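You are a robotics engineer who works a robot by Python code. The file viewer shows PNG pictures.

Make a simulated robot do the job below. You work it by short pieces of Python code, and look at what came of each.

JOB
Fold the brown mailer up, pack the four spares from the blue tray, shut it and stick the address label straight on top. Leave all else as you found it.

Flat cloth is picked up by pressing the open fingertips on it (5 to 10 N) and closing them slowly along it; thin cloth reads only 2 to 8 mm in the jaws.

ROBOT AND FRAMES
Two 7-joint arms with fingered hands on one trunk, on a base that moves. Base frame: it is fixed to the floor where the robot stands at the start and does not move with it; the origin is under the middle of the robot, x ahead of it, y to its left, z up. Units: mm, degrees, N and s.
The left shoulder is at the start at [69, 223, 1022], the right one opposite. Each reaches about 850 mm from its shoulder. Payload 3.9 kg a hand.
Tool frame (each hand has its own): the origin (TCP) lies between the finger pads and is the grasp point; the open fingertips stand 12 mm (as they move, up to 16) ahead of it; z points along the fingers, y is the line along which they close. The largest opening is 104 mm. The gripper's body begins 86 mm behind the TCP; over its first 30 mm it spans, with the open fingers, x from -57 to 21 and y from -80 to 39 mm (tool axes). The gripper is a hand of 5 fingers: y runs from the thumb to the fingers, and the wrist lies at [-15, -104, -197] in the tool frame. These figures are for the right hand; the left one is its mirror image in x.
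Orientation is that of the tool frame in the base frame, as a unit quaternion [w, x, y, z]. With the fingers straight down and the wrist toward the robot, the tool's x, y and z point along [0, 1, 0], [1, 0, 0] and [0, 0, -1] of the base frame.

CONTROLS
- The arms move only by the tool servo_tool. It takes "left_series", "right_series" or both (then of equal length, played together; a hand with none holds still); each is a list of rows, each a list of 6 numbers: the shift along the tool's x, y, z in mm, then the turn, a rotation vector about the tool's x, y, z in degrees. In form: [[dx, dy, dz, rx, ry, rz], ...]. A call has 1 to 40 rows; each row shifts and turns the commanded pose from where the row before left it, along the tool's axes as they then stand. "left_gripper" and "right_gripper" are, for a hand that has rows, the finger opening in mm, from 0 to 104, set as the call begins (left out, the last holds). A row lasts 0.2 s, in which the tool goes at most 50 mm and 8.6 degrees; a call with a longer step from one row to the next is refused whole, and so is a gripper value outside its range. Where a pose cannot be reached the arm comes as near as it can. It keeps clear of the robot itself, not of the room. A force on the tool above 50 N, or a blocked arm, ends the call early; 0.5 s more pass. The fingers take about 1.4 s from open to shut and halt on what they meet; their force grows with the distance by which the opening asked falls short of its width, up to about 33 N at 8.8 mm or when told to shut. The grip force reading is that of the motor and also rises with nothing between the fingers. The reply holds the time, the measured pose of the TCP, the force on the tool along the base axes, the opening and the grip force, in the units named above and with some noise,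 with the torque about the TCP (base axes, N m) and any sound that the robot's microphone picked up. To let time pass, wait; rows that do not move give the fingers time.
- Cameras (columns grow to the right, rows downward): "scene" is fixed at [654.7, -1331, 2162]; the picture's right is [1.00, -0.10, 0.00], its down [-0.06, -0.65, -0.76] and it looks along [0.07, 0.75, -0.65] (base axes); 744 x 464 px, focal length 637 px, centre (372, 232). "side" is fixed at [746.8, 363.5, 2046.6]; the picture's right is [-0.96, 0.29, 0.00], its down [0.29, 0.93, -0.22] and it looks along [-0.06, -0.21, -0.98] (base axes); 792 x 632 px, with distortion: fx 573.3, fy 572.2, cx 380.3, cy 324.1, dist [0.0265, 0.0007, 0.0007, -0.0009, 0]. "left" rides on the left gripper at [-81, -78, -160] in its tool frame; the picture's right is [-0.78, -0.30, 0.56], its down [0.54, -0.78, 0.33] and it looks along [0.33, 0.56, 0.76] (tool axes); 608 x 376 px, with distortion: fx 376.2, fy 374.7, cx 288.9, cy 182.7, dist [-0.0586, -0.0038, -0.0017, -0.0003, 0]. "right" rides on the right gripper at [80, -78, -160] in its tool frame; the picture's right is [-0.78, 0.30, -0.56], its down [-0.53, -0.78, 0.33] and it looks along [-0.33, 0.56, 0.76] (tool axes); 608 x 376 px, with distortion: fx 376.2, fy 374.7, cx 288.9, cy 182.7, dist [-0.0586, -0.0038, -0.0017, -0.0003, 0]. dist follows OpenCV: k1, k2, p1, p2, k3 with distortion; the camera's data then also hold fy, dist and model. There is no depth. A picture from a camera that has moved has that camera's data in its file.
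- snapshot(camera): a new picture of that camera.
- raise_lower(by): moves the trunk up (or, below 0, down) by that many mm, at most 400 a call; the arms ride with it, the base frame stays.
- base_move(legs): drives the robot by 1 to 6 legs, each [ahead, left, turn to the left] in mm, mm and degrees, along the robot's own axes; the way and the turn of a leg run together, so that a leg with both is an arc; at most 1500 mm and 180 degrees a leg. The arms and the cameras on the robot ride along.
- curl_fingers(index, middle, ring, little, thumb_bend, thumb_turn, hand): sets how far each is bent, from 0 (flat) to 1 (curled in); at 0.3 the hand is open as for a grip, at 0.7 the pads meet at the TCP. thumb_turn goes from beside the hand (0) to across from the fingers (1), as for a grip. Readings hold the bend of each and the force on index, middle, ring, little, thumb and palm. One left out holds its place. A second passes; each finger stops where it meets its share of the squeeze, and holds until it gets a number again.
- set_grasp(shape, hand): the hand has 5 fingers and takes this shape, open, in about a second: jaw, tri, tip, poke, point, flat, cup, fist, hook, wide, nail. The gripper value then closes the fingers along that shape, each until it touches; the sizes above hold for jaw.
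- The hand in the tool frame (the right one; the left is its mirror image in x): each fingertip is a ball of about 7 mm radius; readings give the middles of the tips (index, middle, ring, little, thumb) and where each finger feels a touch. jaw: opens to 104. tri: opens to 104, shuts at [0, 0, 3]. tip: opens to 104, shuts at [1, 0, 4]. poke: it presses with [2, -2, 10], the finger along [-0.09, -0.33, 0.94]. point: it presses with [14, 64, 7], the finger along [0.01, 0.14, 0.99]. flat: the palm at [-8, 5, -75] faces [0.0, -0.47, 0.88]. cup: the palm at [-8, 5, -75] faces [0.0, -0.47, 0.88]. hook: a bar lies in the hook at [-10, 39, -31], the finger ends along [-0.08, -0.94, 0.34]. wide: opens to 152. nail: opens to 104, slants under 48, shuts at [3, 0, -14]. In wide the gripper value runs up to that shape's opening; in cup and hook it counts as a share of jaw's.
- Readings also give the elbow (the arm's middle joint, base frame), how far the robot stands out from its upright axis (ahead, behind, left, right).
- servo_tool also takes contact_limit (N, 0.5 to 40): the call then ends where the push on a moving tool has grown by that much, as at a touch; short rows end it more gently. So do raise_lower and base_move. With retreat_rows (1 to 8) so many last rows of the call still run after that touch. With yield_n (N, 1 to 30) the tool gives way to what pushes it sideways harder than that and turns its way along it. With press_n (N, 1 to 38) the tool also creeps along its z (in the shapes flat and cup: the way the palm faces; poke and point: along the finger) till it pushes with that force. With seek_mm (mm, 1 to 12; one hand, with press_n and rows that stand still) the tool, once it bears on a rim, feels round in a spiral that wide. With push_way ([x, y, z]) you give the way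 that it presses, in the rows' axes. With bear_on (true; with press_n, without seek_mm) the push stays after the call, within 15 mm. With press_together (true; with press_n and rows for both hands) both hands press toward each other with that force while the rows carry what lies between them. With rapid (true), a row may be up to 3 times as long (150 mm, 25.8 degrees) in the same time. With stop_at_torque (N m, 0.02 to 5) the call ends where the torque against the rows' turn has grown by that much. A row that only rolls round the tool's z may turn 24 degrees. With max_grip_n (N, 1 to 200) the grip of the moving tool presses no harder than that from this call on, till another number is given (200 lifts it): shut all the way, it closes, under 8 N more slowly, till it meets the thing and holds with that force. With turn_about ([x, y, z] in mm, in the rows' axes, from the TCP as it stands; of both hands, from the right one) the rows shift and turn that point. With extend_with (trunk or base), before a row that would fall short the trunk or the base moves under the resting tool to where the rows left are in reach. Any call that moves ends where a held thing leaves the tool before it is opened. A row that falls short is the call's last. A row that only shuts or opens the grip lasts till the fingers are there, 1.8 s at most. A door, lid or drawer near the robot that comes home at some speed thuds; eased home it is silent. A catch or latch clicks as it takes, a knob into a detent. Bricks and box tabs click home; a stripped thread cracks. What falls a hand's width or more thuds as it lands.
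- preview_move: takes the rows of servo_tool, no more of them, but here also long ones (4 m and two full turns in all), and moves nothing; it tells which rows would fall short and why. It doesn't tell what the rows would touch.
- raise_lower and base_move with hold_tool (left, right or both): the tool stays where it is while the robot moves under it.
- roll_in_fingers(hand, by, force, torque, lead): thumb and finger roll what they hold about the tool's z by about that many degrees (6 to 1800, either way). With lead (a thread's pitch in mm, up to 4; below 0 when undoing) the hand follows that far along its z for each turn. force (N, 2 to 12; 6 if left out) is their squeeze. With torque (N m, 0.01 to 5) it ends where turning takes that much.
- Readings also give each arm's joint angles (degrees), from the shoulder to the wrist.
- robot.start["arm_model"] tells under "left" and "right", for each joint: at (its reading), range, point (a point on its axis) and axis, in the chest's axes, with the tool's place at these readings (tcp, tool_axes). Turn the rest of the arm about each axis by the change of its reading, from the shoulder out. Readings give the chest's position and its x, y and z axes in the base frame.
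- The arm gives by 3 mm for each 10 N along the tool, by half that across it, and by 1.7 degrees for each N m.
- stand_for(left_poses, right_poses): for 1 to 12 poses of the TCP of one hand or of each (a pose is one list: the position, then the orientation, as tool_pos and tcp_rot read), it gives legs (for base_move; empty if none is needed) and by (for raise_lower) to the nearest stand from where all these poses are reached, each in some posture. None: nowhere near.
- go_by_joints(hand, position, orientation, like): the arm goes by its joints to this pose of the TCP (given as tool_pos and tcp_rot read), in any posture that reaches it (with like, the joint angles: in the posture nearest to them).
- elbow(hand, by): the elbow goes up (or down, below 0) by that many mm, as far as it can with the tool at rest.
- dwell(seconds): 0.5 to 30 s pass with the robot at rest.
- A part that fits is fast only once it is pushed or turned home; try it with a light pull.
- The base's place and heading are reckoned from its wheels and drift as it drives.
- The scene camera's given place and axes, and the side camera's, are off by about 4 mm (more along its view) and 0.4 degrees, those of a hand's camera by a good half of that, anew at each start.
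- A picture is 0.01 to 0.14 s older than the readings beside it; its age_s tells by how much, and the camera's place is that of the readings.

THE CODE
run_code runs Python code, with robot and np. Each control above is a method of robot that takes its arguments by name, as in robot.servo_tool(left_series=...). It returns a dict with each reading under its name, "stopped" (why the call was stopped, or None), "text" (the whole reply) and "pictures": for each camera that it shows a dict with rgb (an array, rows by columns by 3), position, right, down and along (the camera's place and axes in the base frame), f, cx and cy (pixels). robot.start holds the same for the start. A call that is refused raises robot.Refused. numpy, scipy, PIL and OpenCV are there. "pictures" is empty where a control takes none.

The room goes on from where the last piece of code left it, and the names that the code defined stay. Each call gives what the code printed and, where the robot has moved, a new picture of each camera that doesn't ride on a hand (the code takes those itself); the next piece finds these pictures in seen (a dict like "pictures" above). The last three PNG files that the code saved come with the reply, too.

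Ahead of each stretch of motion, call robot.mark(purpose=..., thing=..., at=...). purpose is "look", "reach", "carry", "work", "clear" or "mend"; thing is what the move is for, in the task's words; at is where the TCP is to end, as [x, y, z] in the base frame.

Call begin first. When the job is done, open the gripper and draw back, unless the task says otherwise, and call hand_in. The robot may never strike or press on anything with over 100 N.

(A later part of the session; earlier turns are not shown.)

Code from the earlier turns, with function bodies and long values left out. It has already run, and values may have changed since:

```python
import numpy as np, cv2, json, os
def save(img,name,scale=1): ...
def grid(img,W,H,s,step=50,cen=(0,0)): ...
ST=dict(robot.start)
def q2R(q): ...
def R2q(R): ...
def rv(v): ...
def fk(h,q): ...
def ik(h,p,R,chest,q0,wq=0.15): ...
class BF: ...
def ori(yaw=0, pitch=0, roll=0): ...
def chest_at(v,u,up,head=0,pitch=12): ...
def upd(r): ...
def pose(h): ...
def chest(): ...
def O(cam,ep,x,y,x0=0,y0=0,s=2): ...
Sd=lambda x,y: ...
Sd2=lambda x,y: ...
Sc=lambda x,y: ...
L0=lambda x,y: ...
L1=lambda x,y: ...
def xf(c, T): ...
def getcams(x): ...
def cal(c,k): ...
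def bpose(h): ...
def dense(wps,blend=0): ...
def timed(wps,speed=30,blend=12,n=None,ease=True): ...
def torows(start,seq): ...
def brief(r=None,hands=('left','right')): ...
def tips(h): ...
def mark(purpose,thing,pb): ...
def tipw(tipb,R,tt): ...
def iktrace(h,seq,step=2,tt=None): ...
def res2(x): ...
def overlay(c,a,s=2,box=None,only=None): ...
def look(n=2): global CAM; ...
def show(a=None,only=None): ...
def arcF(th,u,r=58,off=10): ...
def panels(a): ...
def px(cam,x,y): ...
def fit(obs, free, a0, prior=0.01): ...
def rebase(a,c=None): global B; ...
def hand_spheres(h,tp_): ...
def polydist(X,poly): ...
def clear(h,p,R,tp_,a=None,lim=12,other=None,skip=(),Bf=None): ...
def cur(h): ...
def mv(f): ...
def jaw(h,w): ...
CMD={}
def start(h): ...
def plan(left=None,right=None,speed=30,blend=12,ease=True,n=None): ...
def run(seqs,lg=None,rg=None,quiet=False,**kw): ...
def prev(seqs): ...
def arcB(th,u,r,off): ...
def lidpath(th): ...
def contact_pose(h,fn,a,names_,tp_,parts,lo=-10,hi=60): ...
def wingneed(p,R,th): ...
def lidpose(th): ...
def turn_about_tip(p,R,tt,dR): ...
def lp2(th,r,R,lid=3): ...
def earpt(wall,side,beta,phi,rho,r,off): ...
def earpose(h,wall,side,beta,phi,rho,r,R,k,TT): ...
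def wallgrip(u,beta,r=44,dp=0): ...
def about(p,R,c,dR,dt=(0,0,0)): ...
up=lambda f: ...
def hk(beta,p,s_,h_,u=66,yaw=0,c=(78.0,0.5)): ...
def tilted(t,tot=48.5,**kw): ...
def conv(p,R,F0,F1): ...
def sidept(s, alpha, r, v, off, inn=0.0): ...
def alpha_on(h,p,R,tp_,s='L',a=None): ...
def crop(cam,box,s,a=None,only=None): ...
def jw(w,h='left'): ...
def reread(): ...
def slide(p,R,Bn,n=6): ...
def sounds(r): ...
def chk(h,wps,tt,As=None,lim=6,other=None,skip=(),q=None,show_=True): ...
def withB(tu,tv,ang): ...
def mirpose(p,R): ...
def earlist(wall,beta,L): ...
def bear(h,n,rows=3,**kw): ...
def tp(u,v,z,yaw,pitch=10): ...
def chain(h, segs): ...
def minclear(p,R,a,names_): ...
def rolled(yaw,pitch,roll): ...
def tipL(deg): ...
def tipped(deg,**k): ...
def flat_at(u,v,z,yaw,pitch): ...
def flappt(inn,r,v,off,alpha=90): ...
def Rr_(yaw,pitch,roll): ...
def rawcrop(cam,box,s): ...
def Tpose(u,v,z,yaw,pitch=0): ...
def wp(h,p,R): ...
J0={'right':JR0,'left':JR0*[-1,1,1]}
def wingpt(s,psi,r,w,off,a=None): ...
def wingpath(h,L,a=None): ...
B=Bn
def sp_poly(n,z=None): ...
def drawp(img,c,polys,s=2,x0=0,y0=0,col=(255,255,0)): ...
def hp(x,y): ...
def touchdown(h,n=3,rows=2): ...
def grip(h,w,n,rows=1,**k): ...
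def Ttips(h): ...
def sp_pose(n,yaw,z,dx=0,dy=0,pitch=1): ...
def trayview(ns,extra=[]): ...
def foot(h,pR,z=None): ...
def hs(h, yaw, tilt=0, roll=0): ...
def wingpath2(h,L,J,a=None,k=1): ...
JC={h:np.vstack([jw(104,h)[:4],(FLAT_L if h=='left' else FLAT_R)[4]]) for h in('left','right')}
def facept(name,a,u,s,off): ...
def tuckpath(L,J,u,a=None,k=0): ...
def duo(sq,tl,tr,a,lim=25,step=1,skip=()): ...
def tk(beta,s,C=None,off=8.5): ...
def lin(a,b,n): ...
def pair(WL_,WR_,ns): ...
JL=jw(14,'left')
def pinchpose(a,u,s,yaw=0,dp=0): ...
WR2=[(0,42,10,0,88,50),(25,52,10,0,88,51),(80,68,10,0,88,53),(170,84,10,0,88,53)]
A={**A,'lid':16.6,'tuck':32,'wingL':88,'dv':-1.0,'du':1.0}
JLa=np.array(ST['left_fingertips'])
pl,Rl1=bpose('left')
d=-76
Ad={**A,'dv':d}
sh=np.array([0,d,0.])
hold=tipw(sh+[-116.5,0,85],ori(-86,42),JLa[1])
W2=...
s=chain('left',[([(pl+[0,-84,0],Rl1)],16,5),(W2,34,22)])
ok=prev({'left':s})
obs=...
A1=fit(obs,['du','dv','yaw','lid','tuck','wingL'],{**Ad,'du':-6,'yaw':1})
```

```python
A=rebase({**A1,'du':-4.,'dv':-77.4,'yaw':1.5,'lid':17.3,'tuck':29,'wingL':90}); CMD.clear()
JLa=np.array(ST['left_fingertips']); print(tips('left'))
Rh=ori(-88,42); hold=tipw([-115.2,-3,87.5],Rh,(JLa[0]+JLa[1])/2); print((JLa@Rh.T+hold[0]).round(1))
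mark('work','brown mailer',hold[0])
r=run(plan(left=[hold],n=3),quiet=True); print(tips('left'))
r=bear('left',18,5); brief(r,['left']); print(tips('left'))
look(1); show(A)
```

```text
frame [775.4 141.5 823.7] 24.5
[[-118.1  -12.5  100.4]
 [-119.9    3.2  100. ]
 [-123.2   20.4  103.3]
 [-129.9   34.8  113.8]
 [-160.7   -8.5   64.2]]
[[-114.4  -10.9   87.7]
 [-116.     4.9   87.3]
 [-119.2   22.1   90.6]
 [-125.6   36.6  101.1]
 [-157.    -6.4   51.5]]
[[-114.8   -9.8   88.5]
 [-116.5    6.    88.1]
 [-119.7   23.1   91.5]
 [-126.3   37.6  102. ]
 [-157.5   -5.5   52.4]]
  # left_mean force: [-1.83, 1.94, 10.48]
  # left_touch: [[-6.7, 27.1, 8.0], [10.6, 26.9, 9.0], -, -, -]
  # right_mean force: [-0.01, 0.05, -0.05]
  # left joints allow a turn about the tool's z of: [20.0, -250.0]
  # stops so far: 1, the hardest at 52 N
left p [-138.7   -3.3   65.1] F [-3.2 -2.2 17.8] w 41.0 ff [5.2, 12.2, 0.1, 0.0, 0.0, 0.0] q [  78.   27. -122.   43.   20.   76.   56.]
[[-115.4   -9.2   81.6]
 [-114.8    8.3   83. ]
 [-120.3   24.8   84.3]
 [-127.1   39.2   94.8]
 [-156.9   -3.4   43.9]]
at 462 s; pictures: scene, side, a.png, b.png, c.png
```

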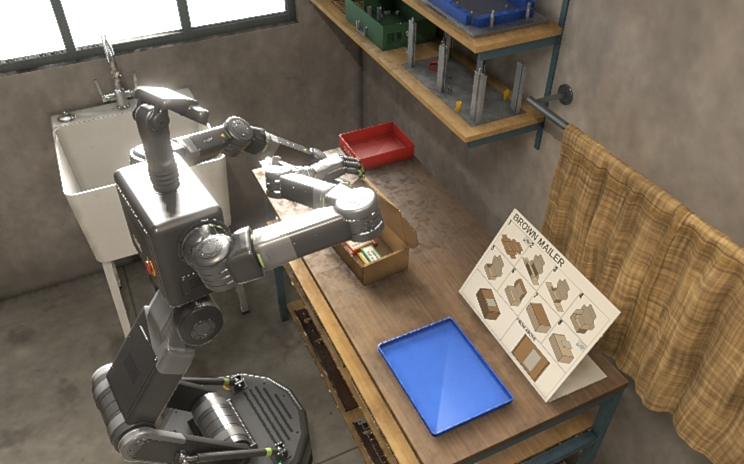

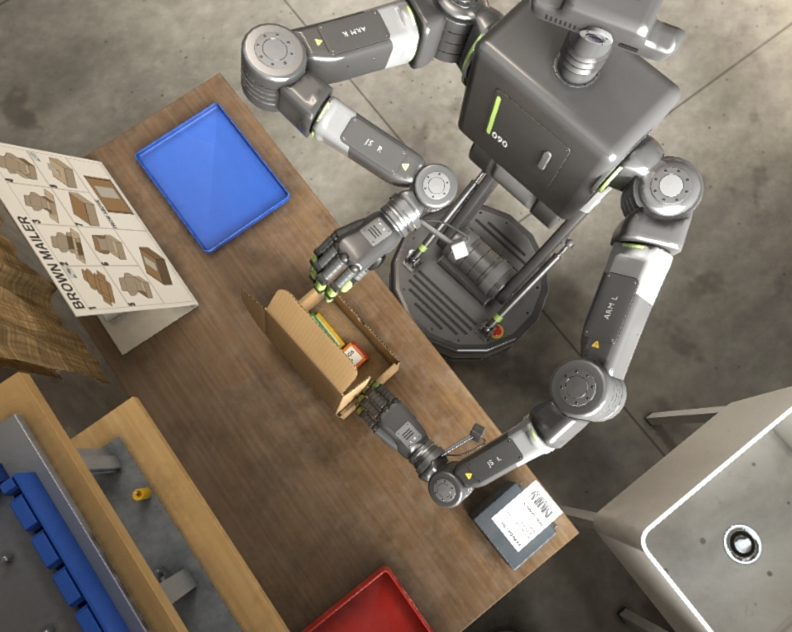

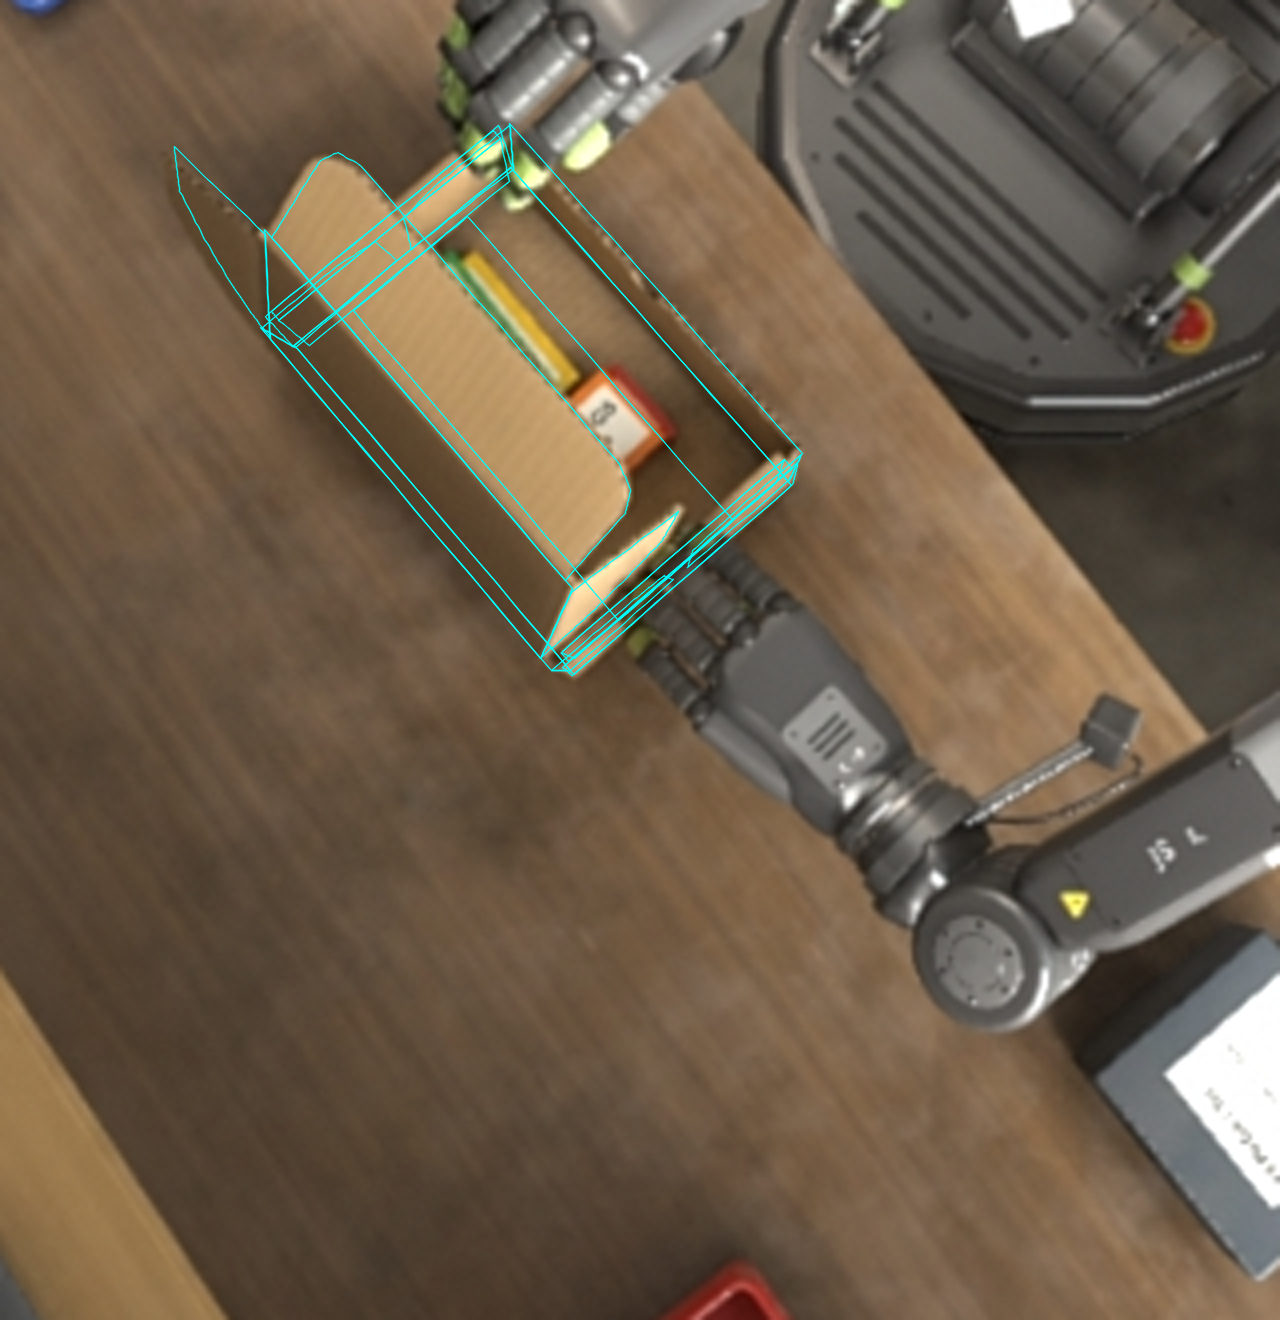

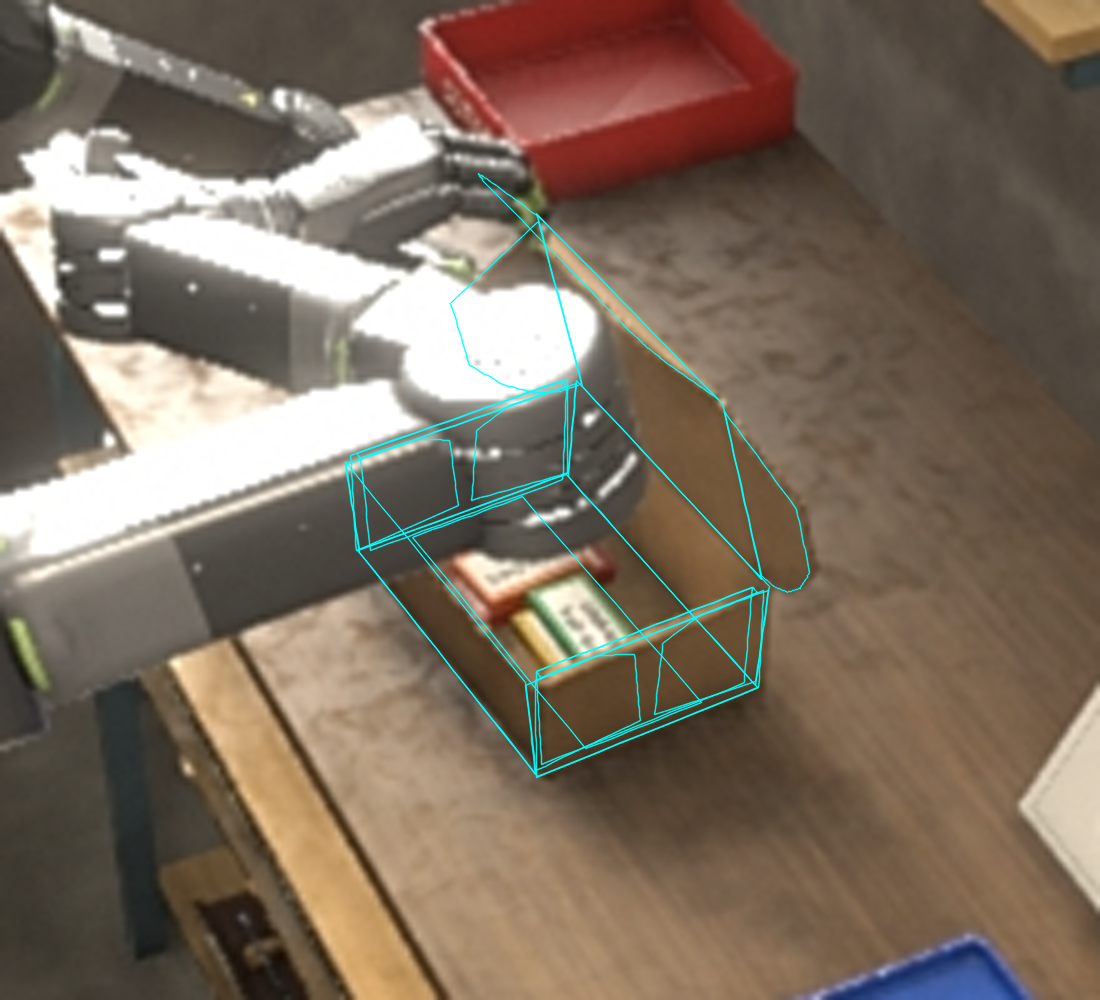

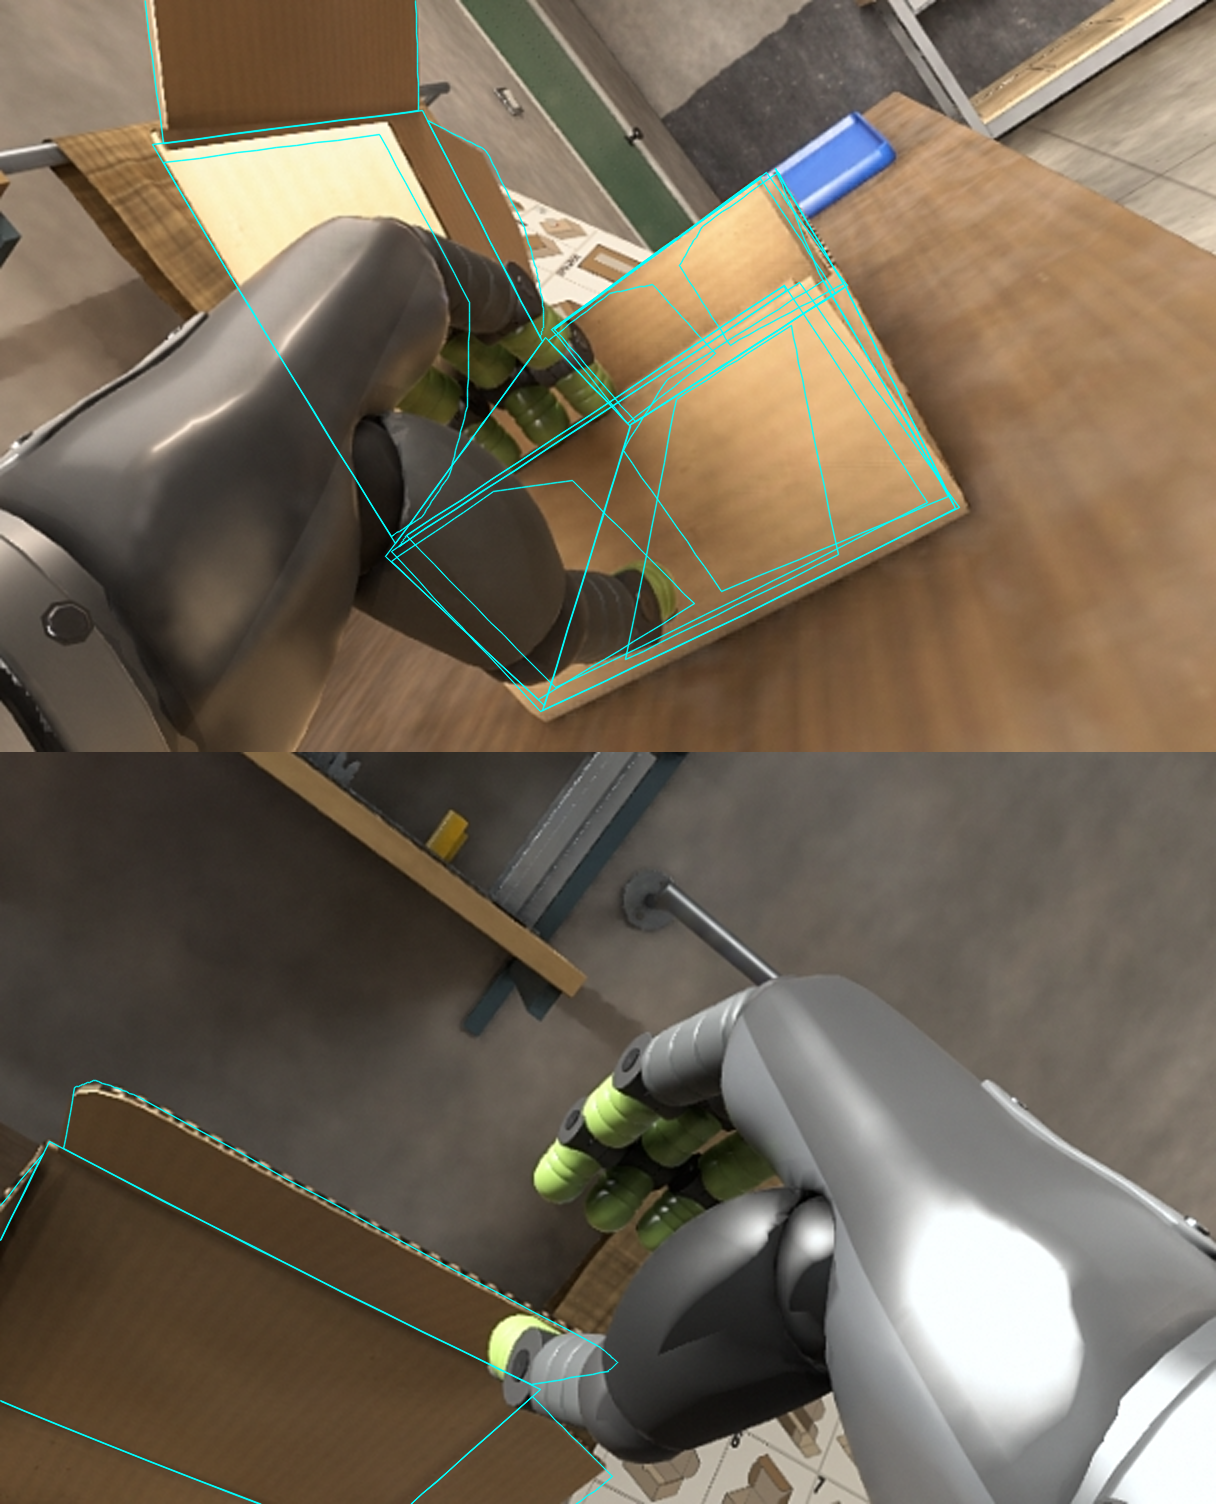

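```python
pk=pinchpose(A,45,55)
W=[(pk[0]-pk[1]@np.array([0,0,36.]),pk[1]),pk]
tr=np.array(ST['right_fingertips'])
s=plan(right=W,speed=16,blend=8)
for w in s['right']: print(w[0].round(),clear('right',*w,tr,A,lim=14))
mark('reach','brown mailer',pk[0])
r=run(s); print(tips('right'))
look(1); save(crop('right',(0,0,608,376),2,A),'c.png')
def intuck(P,a):
    o=facept('tuck',a,0,0,0); es=facept('tuck',a,0,1,0)-o; n=facept('tuck',a,0,0,1)-o; return np.c_[(P-o)@es,(P-o)@n].round(1)
print(intuck(tips('right'),A))
```

```text
[ 23. -48. 316.] {}
[ 28. -40. 311.] {}
[ 34. -29. 304.] {}
[ 40. -18. 297.] {}
[ 44.  -8. 289.] {}
[ 44.   2. 278.] {'middle_tip/tuck': 14, 'thumb_tip/tuck': 14}
[ 44.   9. 270.] {'middle_tip/tuck': 14, 'thumb_tip/tuck': 14}
[ 44.  12. 267.] {'middle_tip/tuck': 14, 'thumb_tip/tuck': 14}
  # left_touch: [[-7.6, 24.0, 7.6], [11.7, 25.3, 8.4], -, -, -]
  # right joints allow a turn about the tool's z of: [70.0, -90.0]
  # stops so far: 1, the hardest at 52 N
right p [ 45.7  11.5 267.5] F [-0.1 -0.7  0.5] w 30.4 ff [0.0, 0.1, 0.0, 0.0, 0.0, 0.0] q [ 100.   28. -107.  120.   13.  -92.  105.]
[[ 39.6  31.5 279.7]
 [ 56.3  31.4 279.6]
 [ 72.9  30.  283.8]
 [ 88.3  22.  294.3]
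 [ 45.8  -4.  250. ]]
[[ 55.3  23.3]
 [ 55.3  23.2]
 [ 59.3  24.8]
 [ 72.4  25.7]
 [ 56.6 -23. ]]
at 465 s; pictures: scene, side, c.png
```

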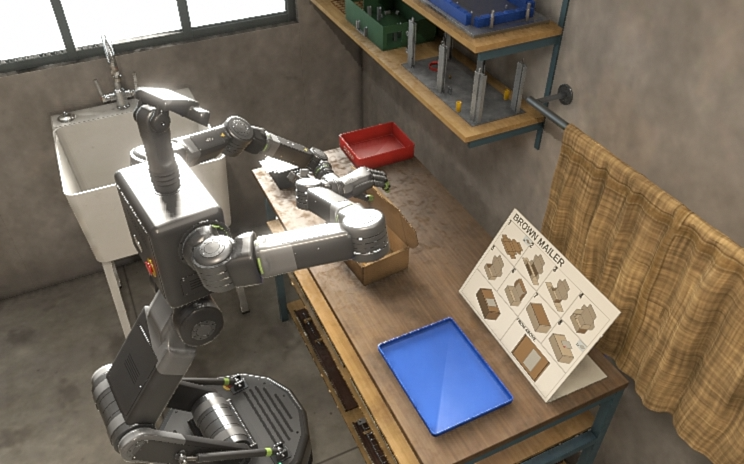

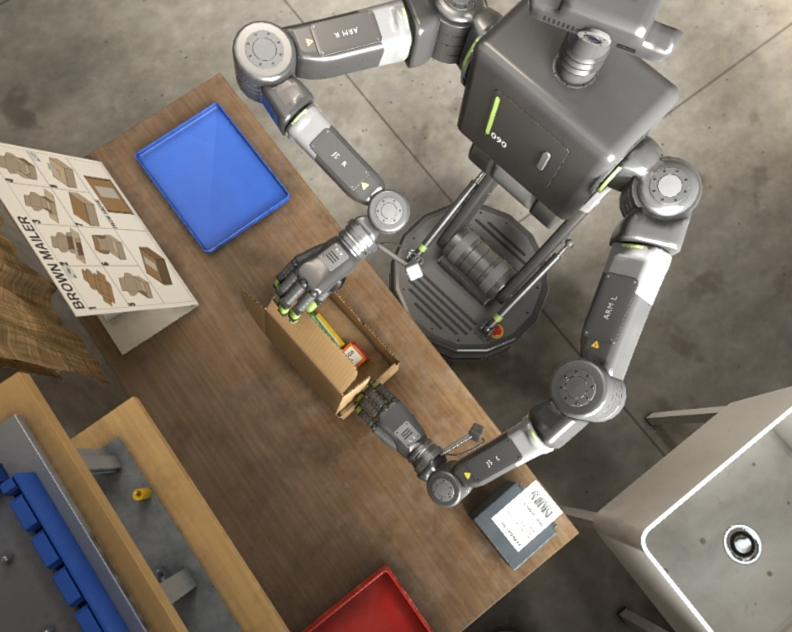

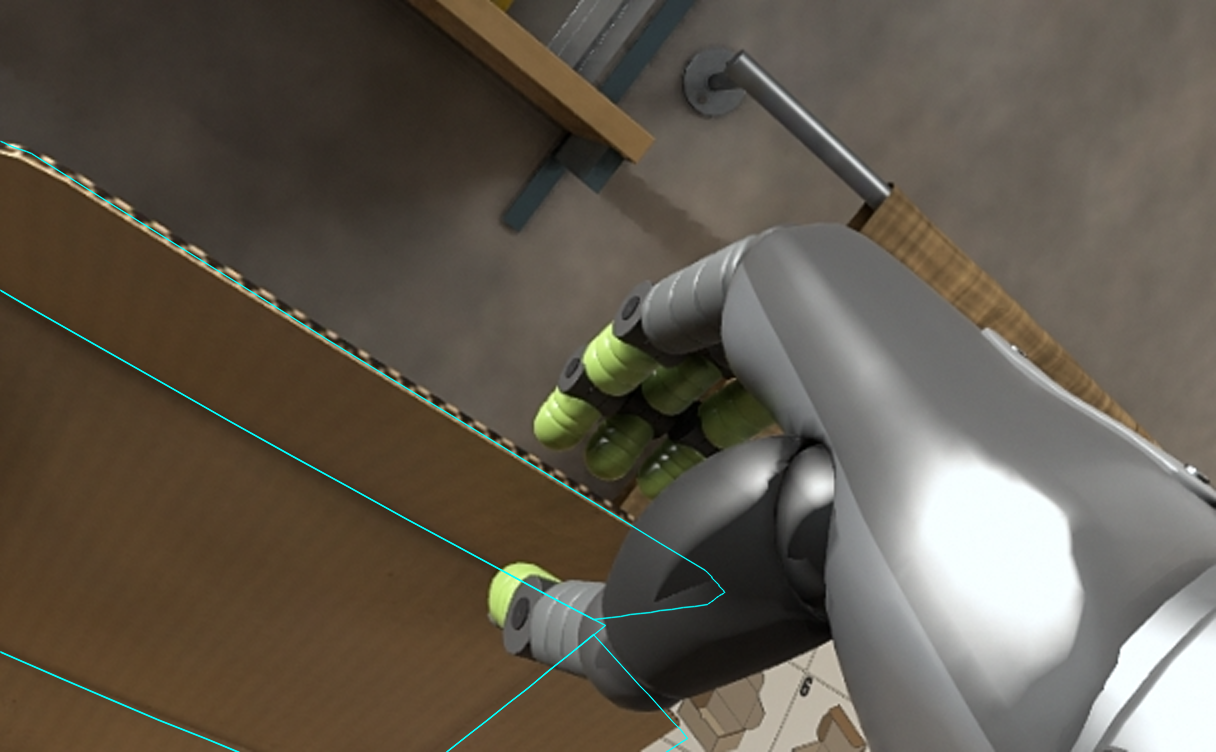

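```python
mark('work','brown mailer',pk[0])
r=grip('right',0,16,rows=4); brief(r,['right'])
L=[(15,42,0),(11,58,-2),(7,73,-4),(3,87,-6),(0,99,-8)]
Wk=[pinchpose({**A,'lid':l,'tuck':t},45,55,dp=dp) for l,t,dp in L]
chk('right',Wk,J0['right'],[{**A,'lid':l,'tuck':t} for l,t,dp in L],lim=30,other=cur('left'),skip=('tuck',))
s=plan(right=Wk,speed=22,blend=8); print(len(s['right']))
if prev(s) and max(ST['right_finger forces'])>5:
    mark('work','brown mailer',Wk[-1][0])
    r=run(s); sounds(r); print(np.array(ST['left_wrist_force'])@B.R, ST['right_torque'])
look(1); show({**A,'lid':0,'tuck':99})
```

```text
# left_mean force: [-0.35, 0.4, 17.79]
  # left_touch: [[-6.1, 24.4, 7.9], [11.2, 24.7, 9.7], -, -, -]
  # right_mean force: [-0.32, -0.18, 0.41]
  # right_touch: [[5.8, 2.5, 3.9], [-10.7, 2.1, 3.6], [-28.0, 3.3, 0.1], [-42.5, 3.0, -8.1], [-0.5, -0.8, 3.2]]
  # right joints allow a turn about the tool's z of: [70.0, -90.0]
  # stops so far: 1, the hardest at 52 N
right p [ 45.2  11.3 267.1] F [ 0.1 -0.2  0. ] w 0.2 ff [7.7, 4.0, 2.5, 1.8, 15.8, 0.0] q [ 100.   28. -107.  120.   13.  -92.  105.]
0 [ 44  10 260] q [ 68  30 -82 121 -19 -93  83] err 0 0 elb [ 361 -215  268] {}
1 [ 44  14 251] q [ 45  25 -65 117 -43 -78  73] err 0 0 elb [ 344 -272  168] {}
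2 [ 44  21 241] q [ 35  22 -58 112 -61 -67  78] err 0 0 elb [ 330 -310  128] {}
3 [ 44  29 232] q [ 31  21 -57 104 -76 -61  89] err 0 0 elb [ 323 -325  115] {}
4 [ 44  37 222] q [ 31  20 -58  96 -89 -62 101] err 0 0 elb [ 318 -323  115] {}
13
every row is in reach
  # left_touch: [[-5.9, 25.2, 8.1], [13.0, 24.6, 9.8], -, -, -]
  # right_touch: [[5.0, 2.3, 4.2], [-11.3, 1.8, 3.6], [-28.2, 2.2, -0.4], [-43.5, 0.7, -9.1], [-0.7, -0.6, 2.9]]
  # right joints allow a turn about the tool's z of: [120.0, -290.0]
  # stops so far: 1, the hardest at 52 N
right p [ 45.   36.8 224. ] F [-1.4 -1.8  3.4] w 0.2 ff [9.3, 4.2, 3.9, 1.6, 15.0, 0.0] q [  78.   21. -120.   97.  -49. -106.  118.]
[-0.1  1.2 17.8] [-0.11, -0.1, -0.03]
at 470 s; pictures: scene, side, a.png, b.png, c.png
```

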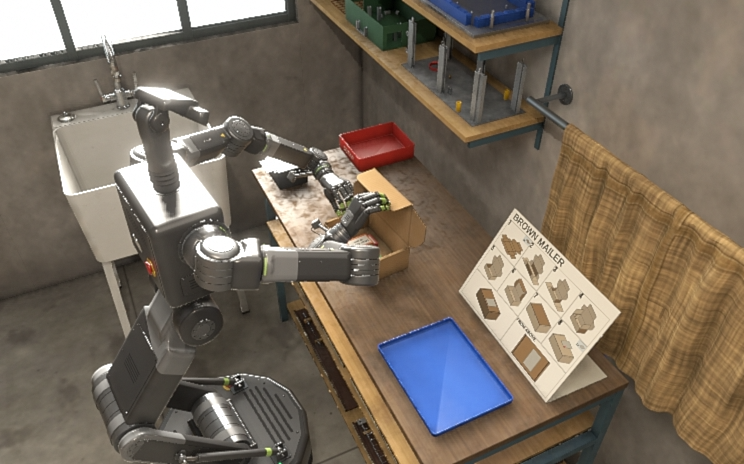

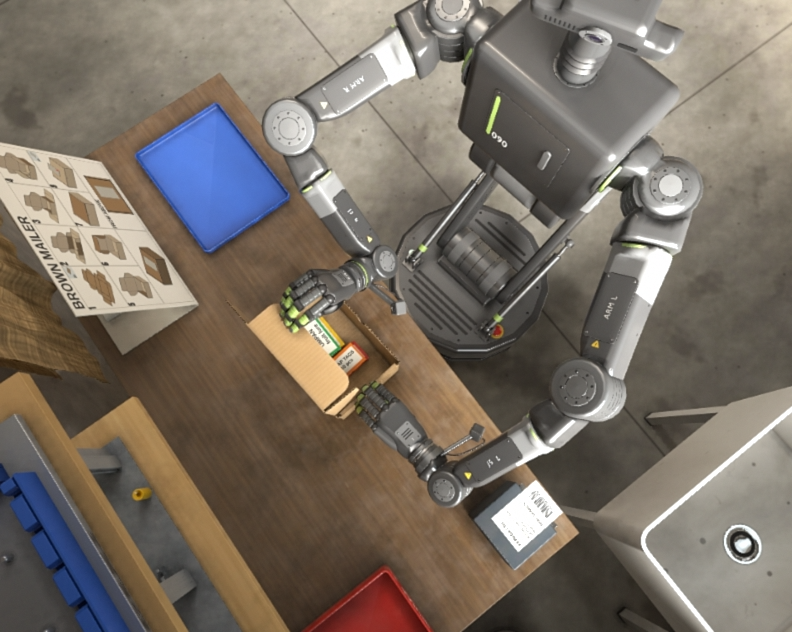

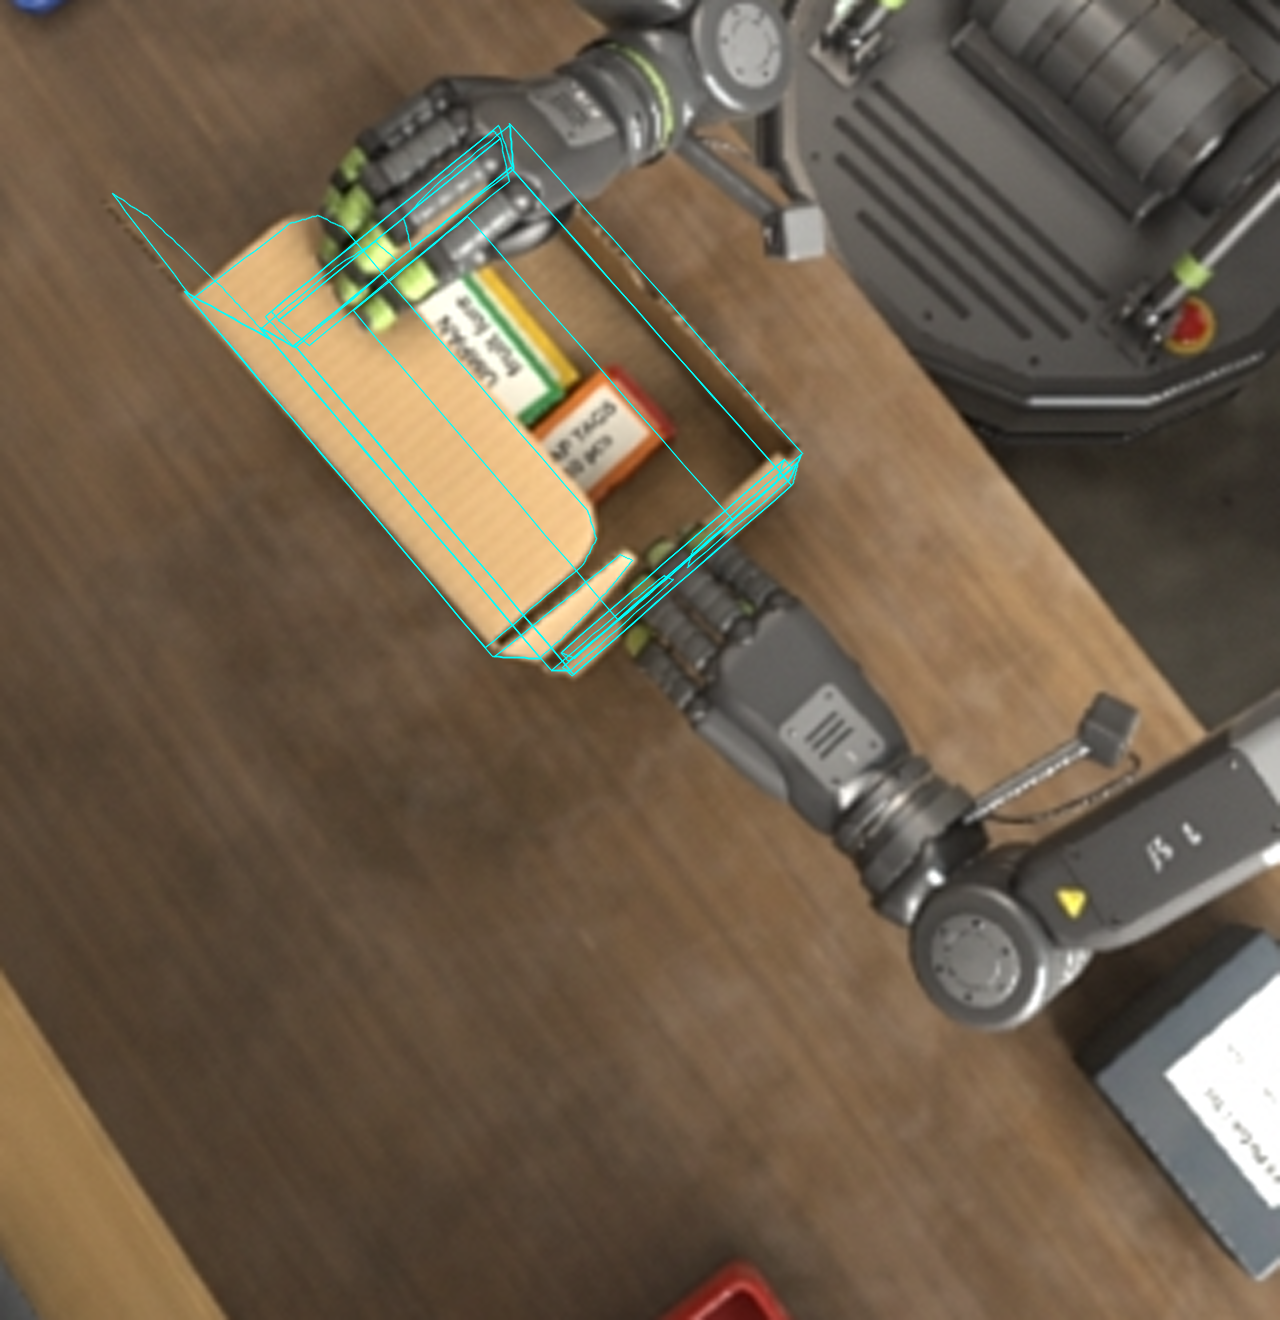

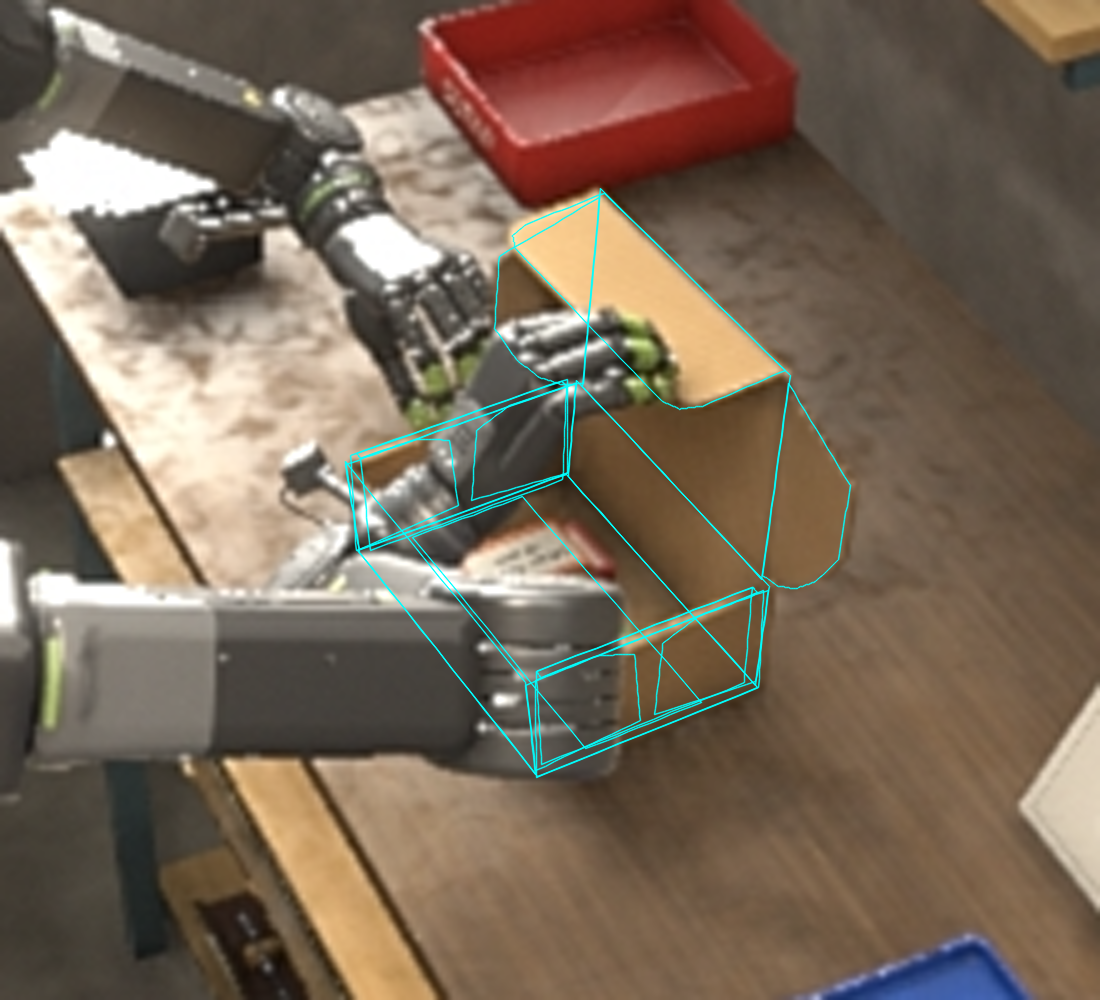

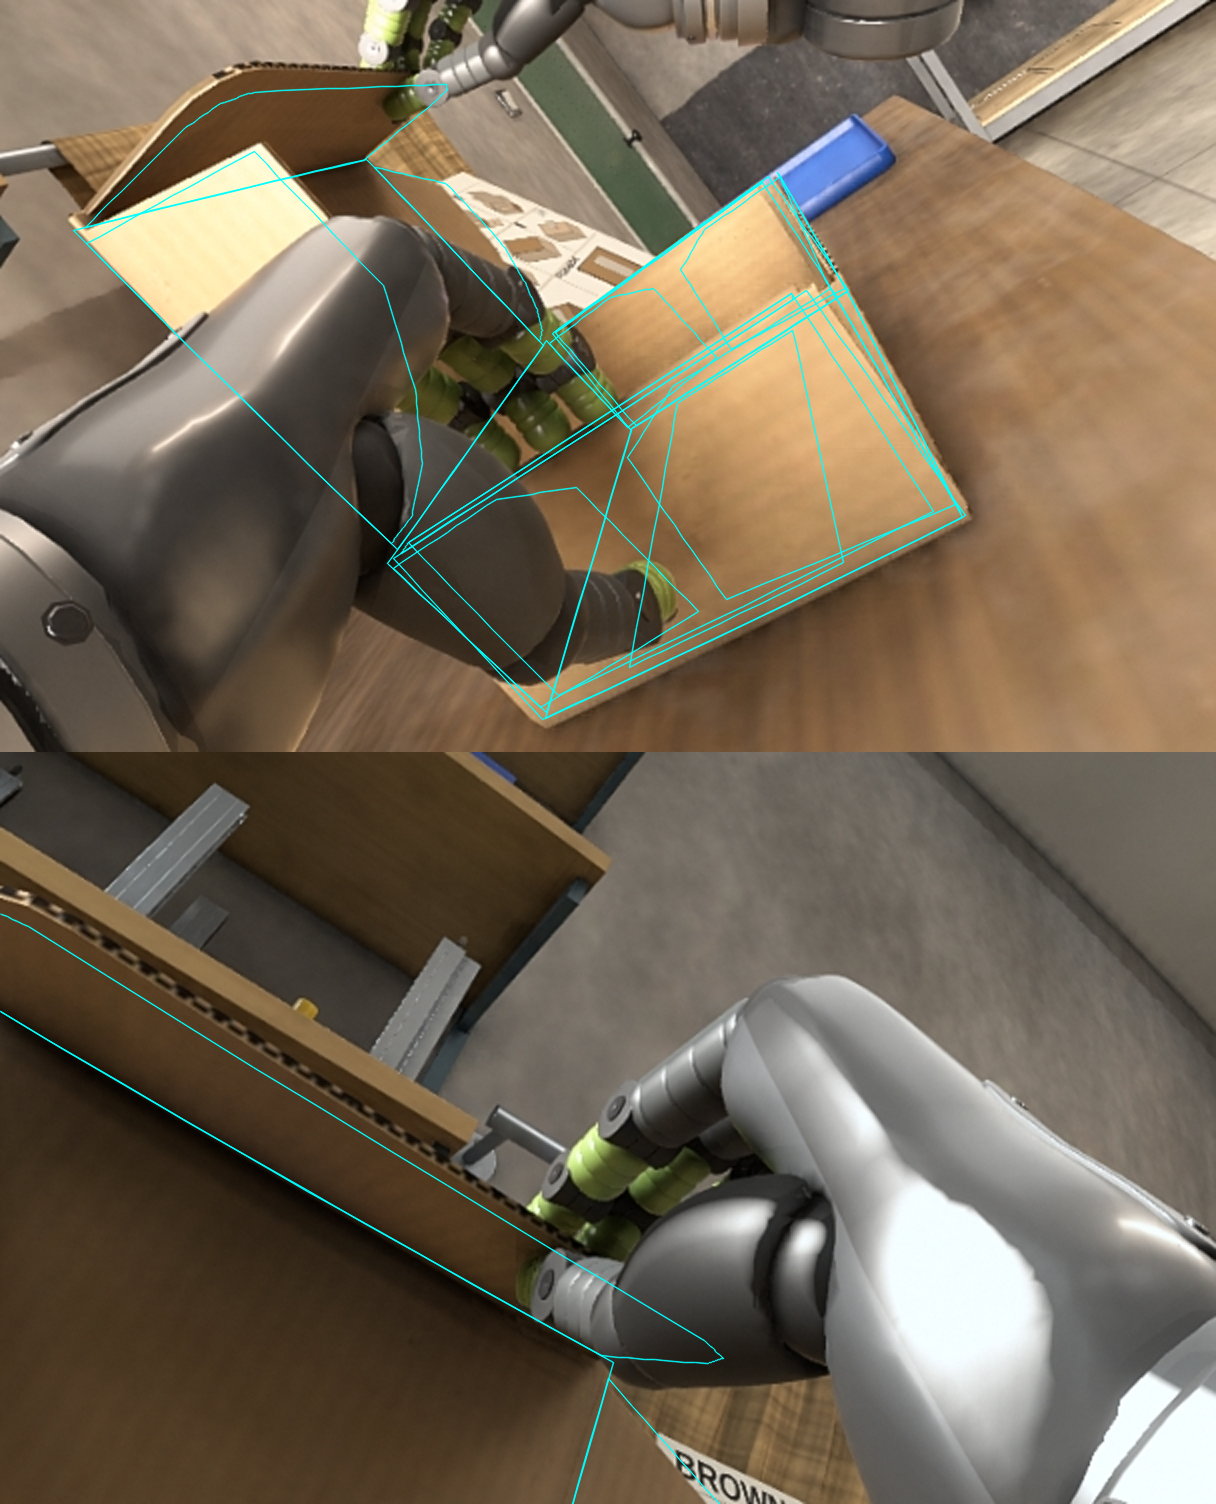

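```python
brief()
look(); show({**A,'lid':0,'tuck':95})
```

```text
left p [-137.2   -3.7   66.5] F [-0.1  1.2 17.8] w 39.2 ff [5.5, 12.2, 0.1, 0.1, 0.0, 0.1] q [  78.   27. -122.   43.   20.   76.   56.]
right p [ 45.   36.8 224. ] F [-1.4 -1.8  3.4] w 0.2 ff [9.3, 4.2, 3.9, 1.6, 15.0, 0.0] q [  78.   21. -120.   97.  -49. -106.  118.]
at 470 s; pictures: a.png, b.png, c.png
```

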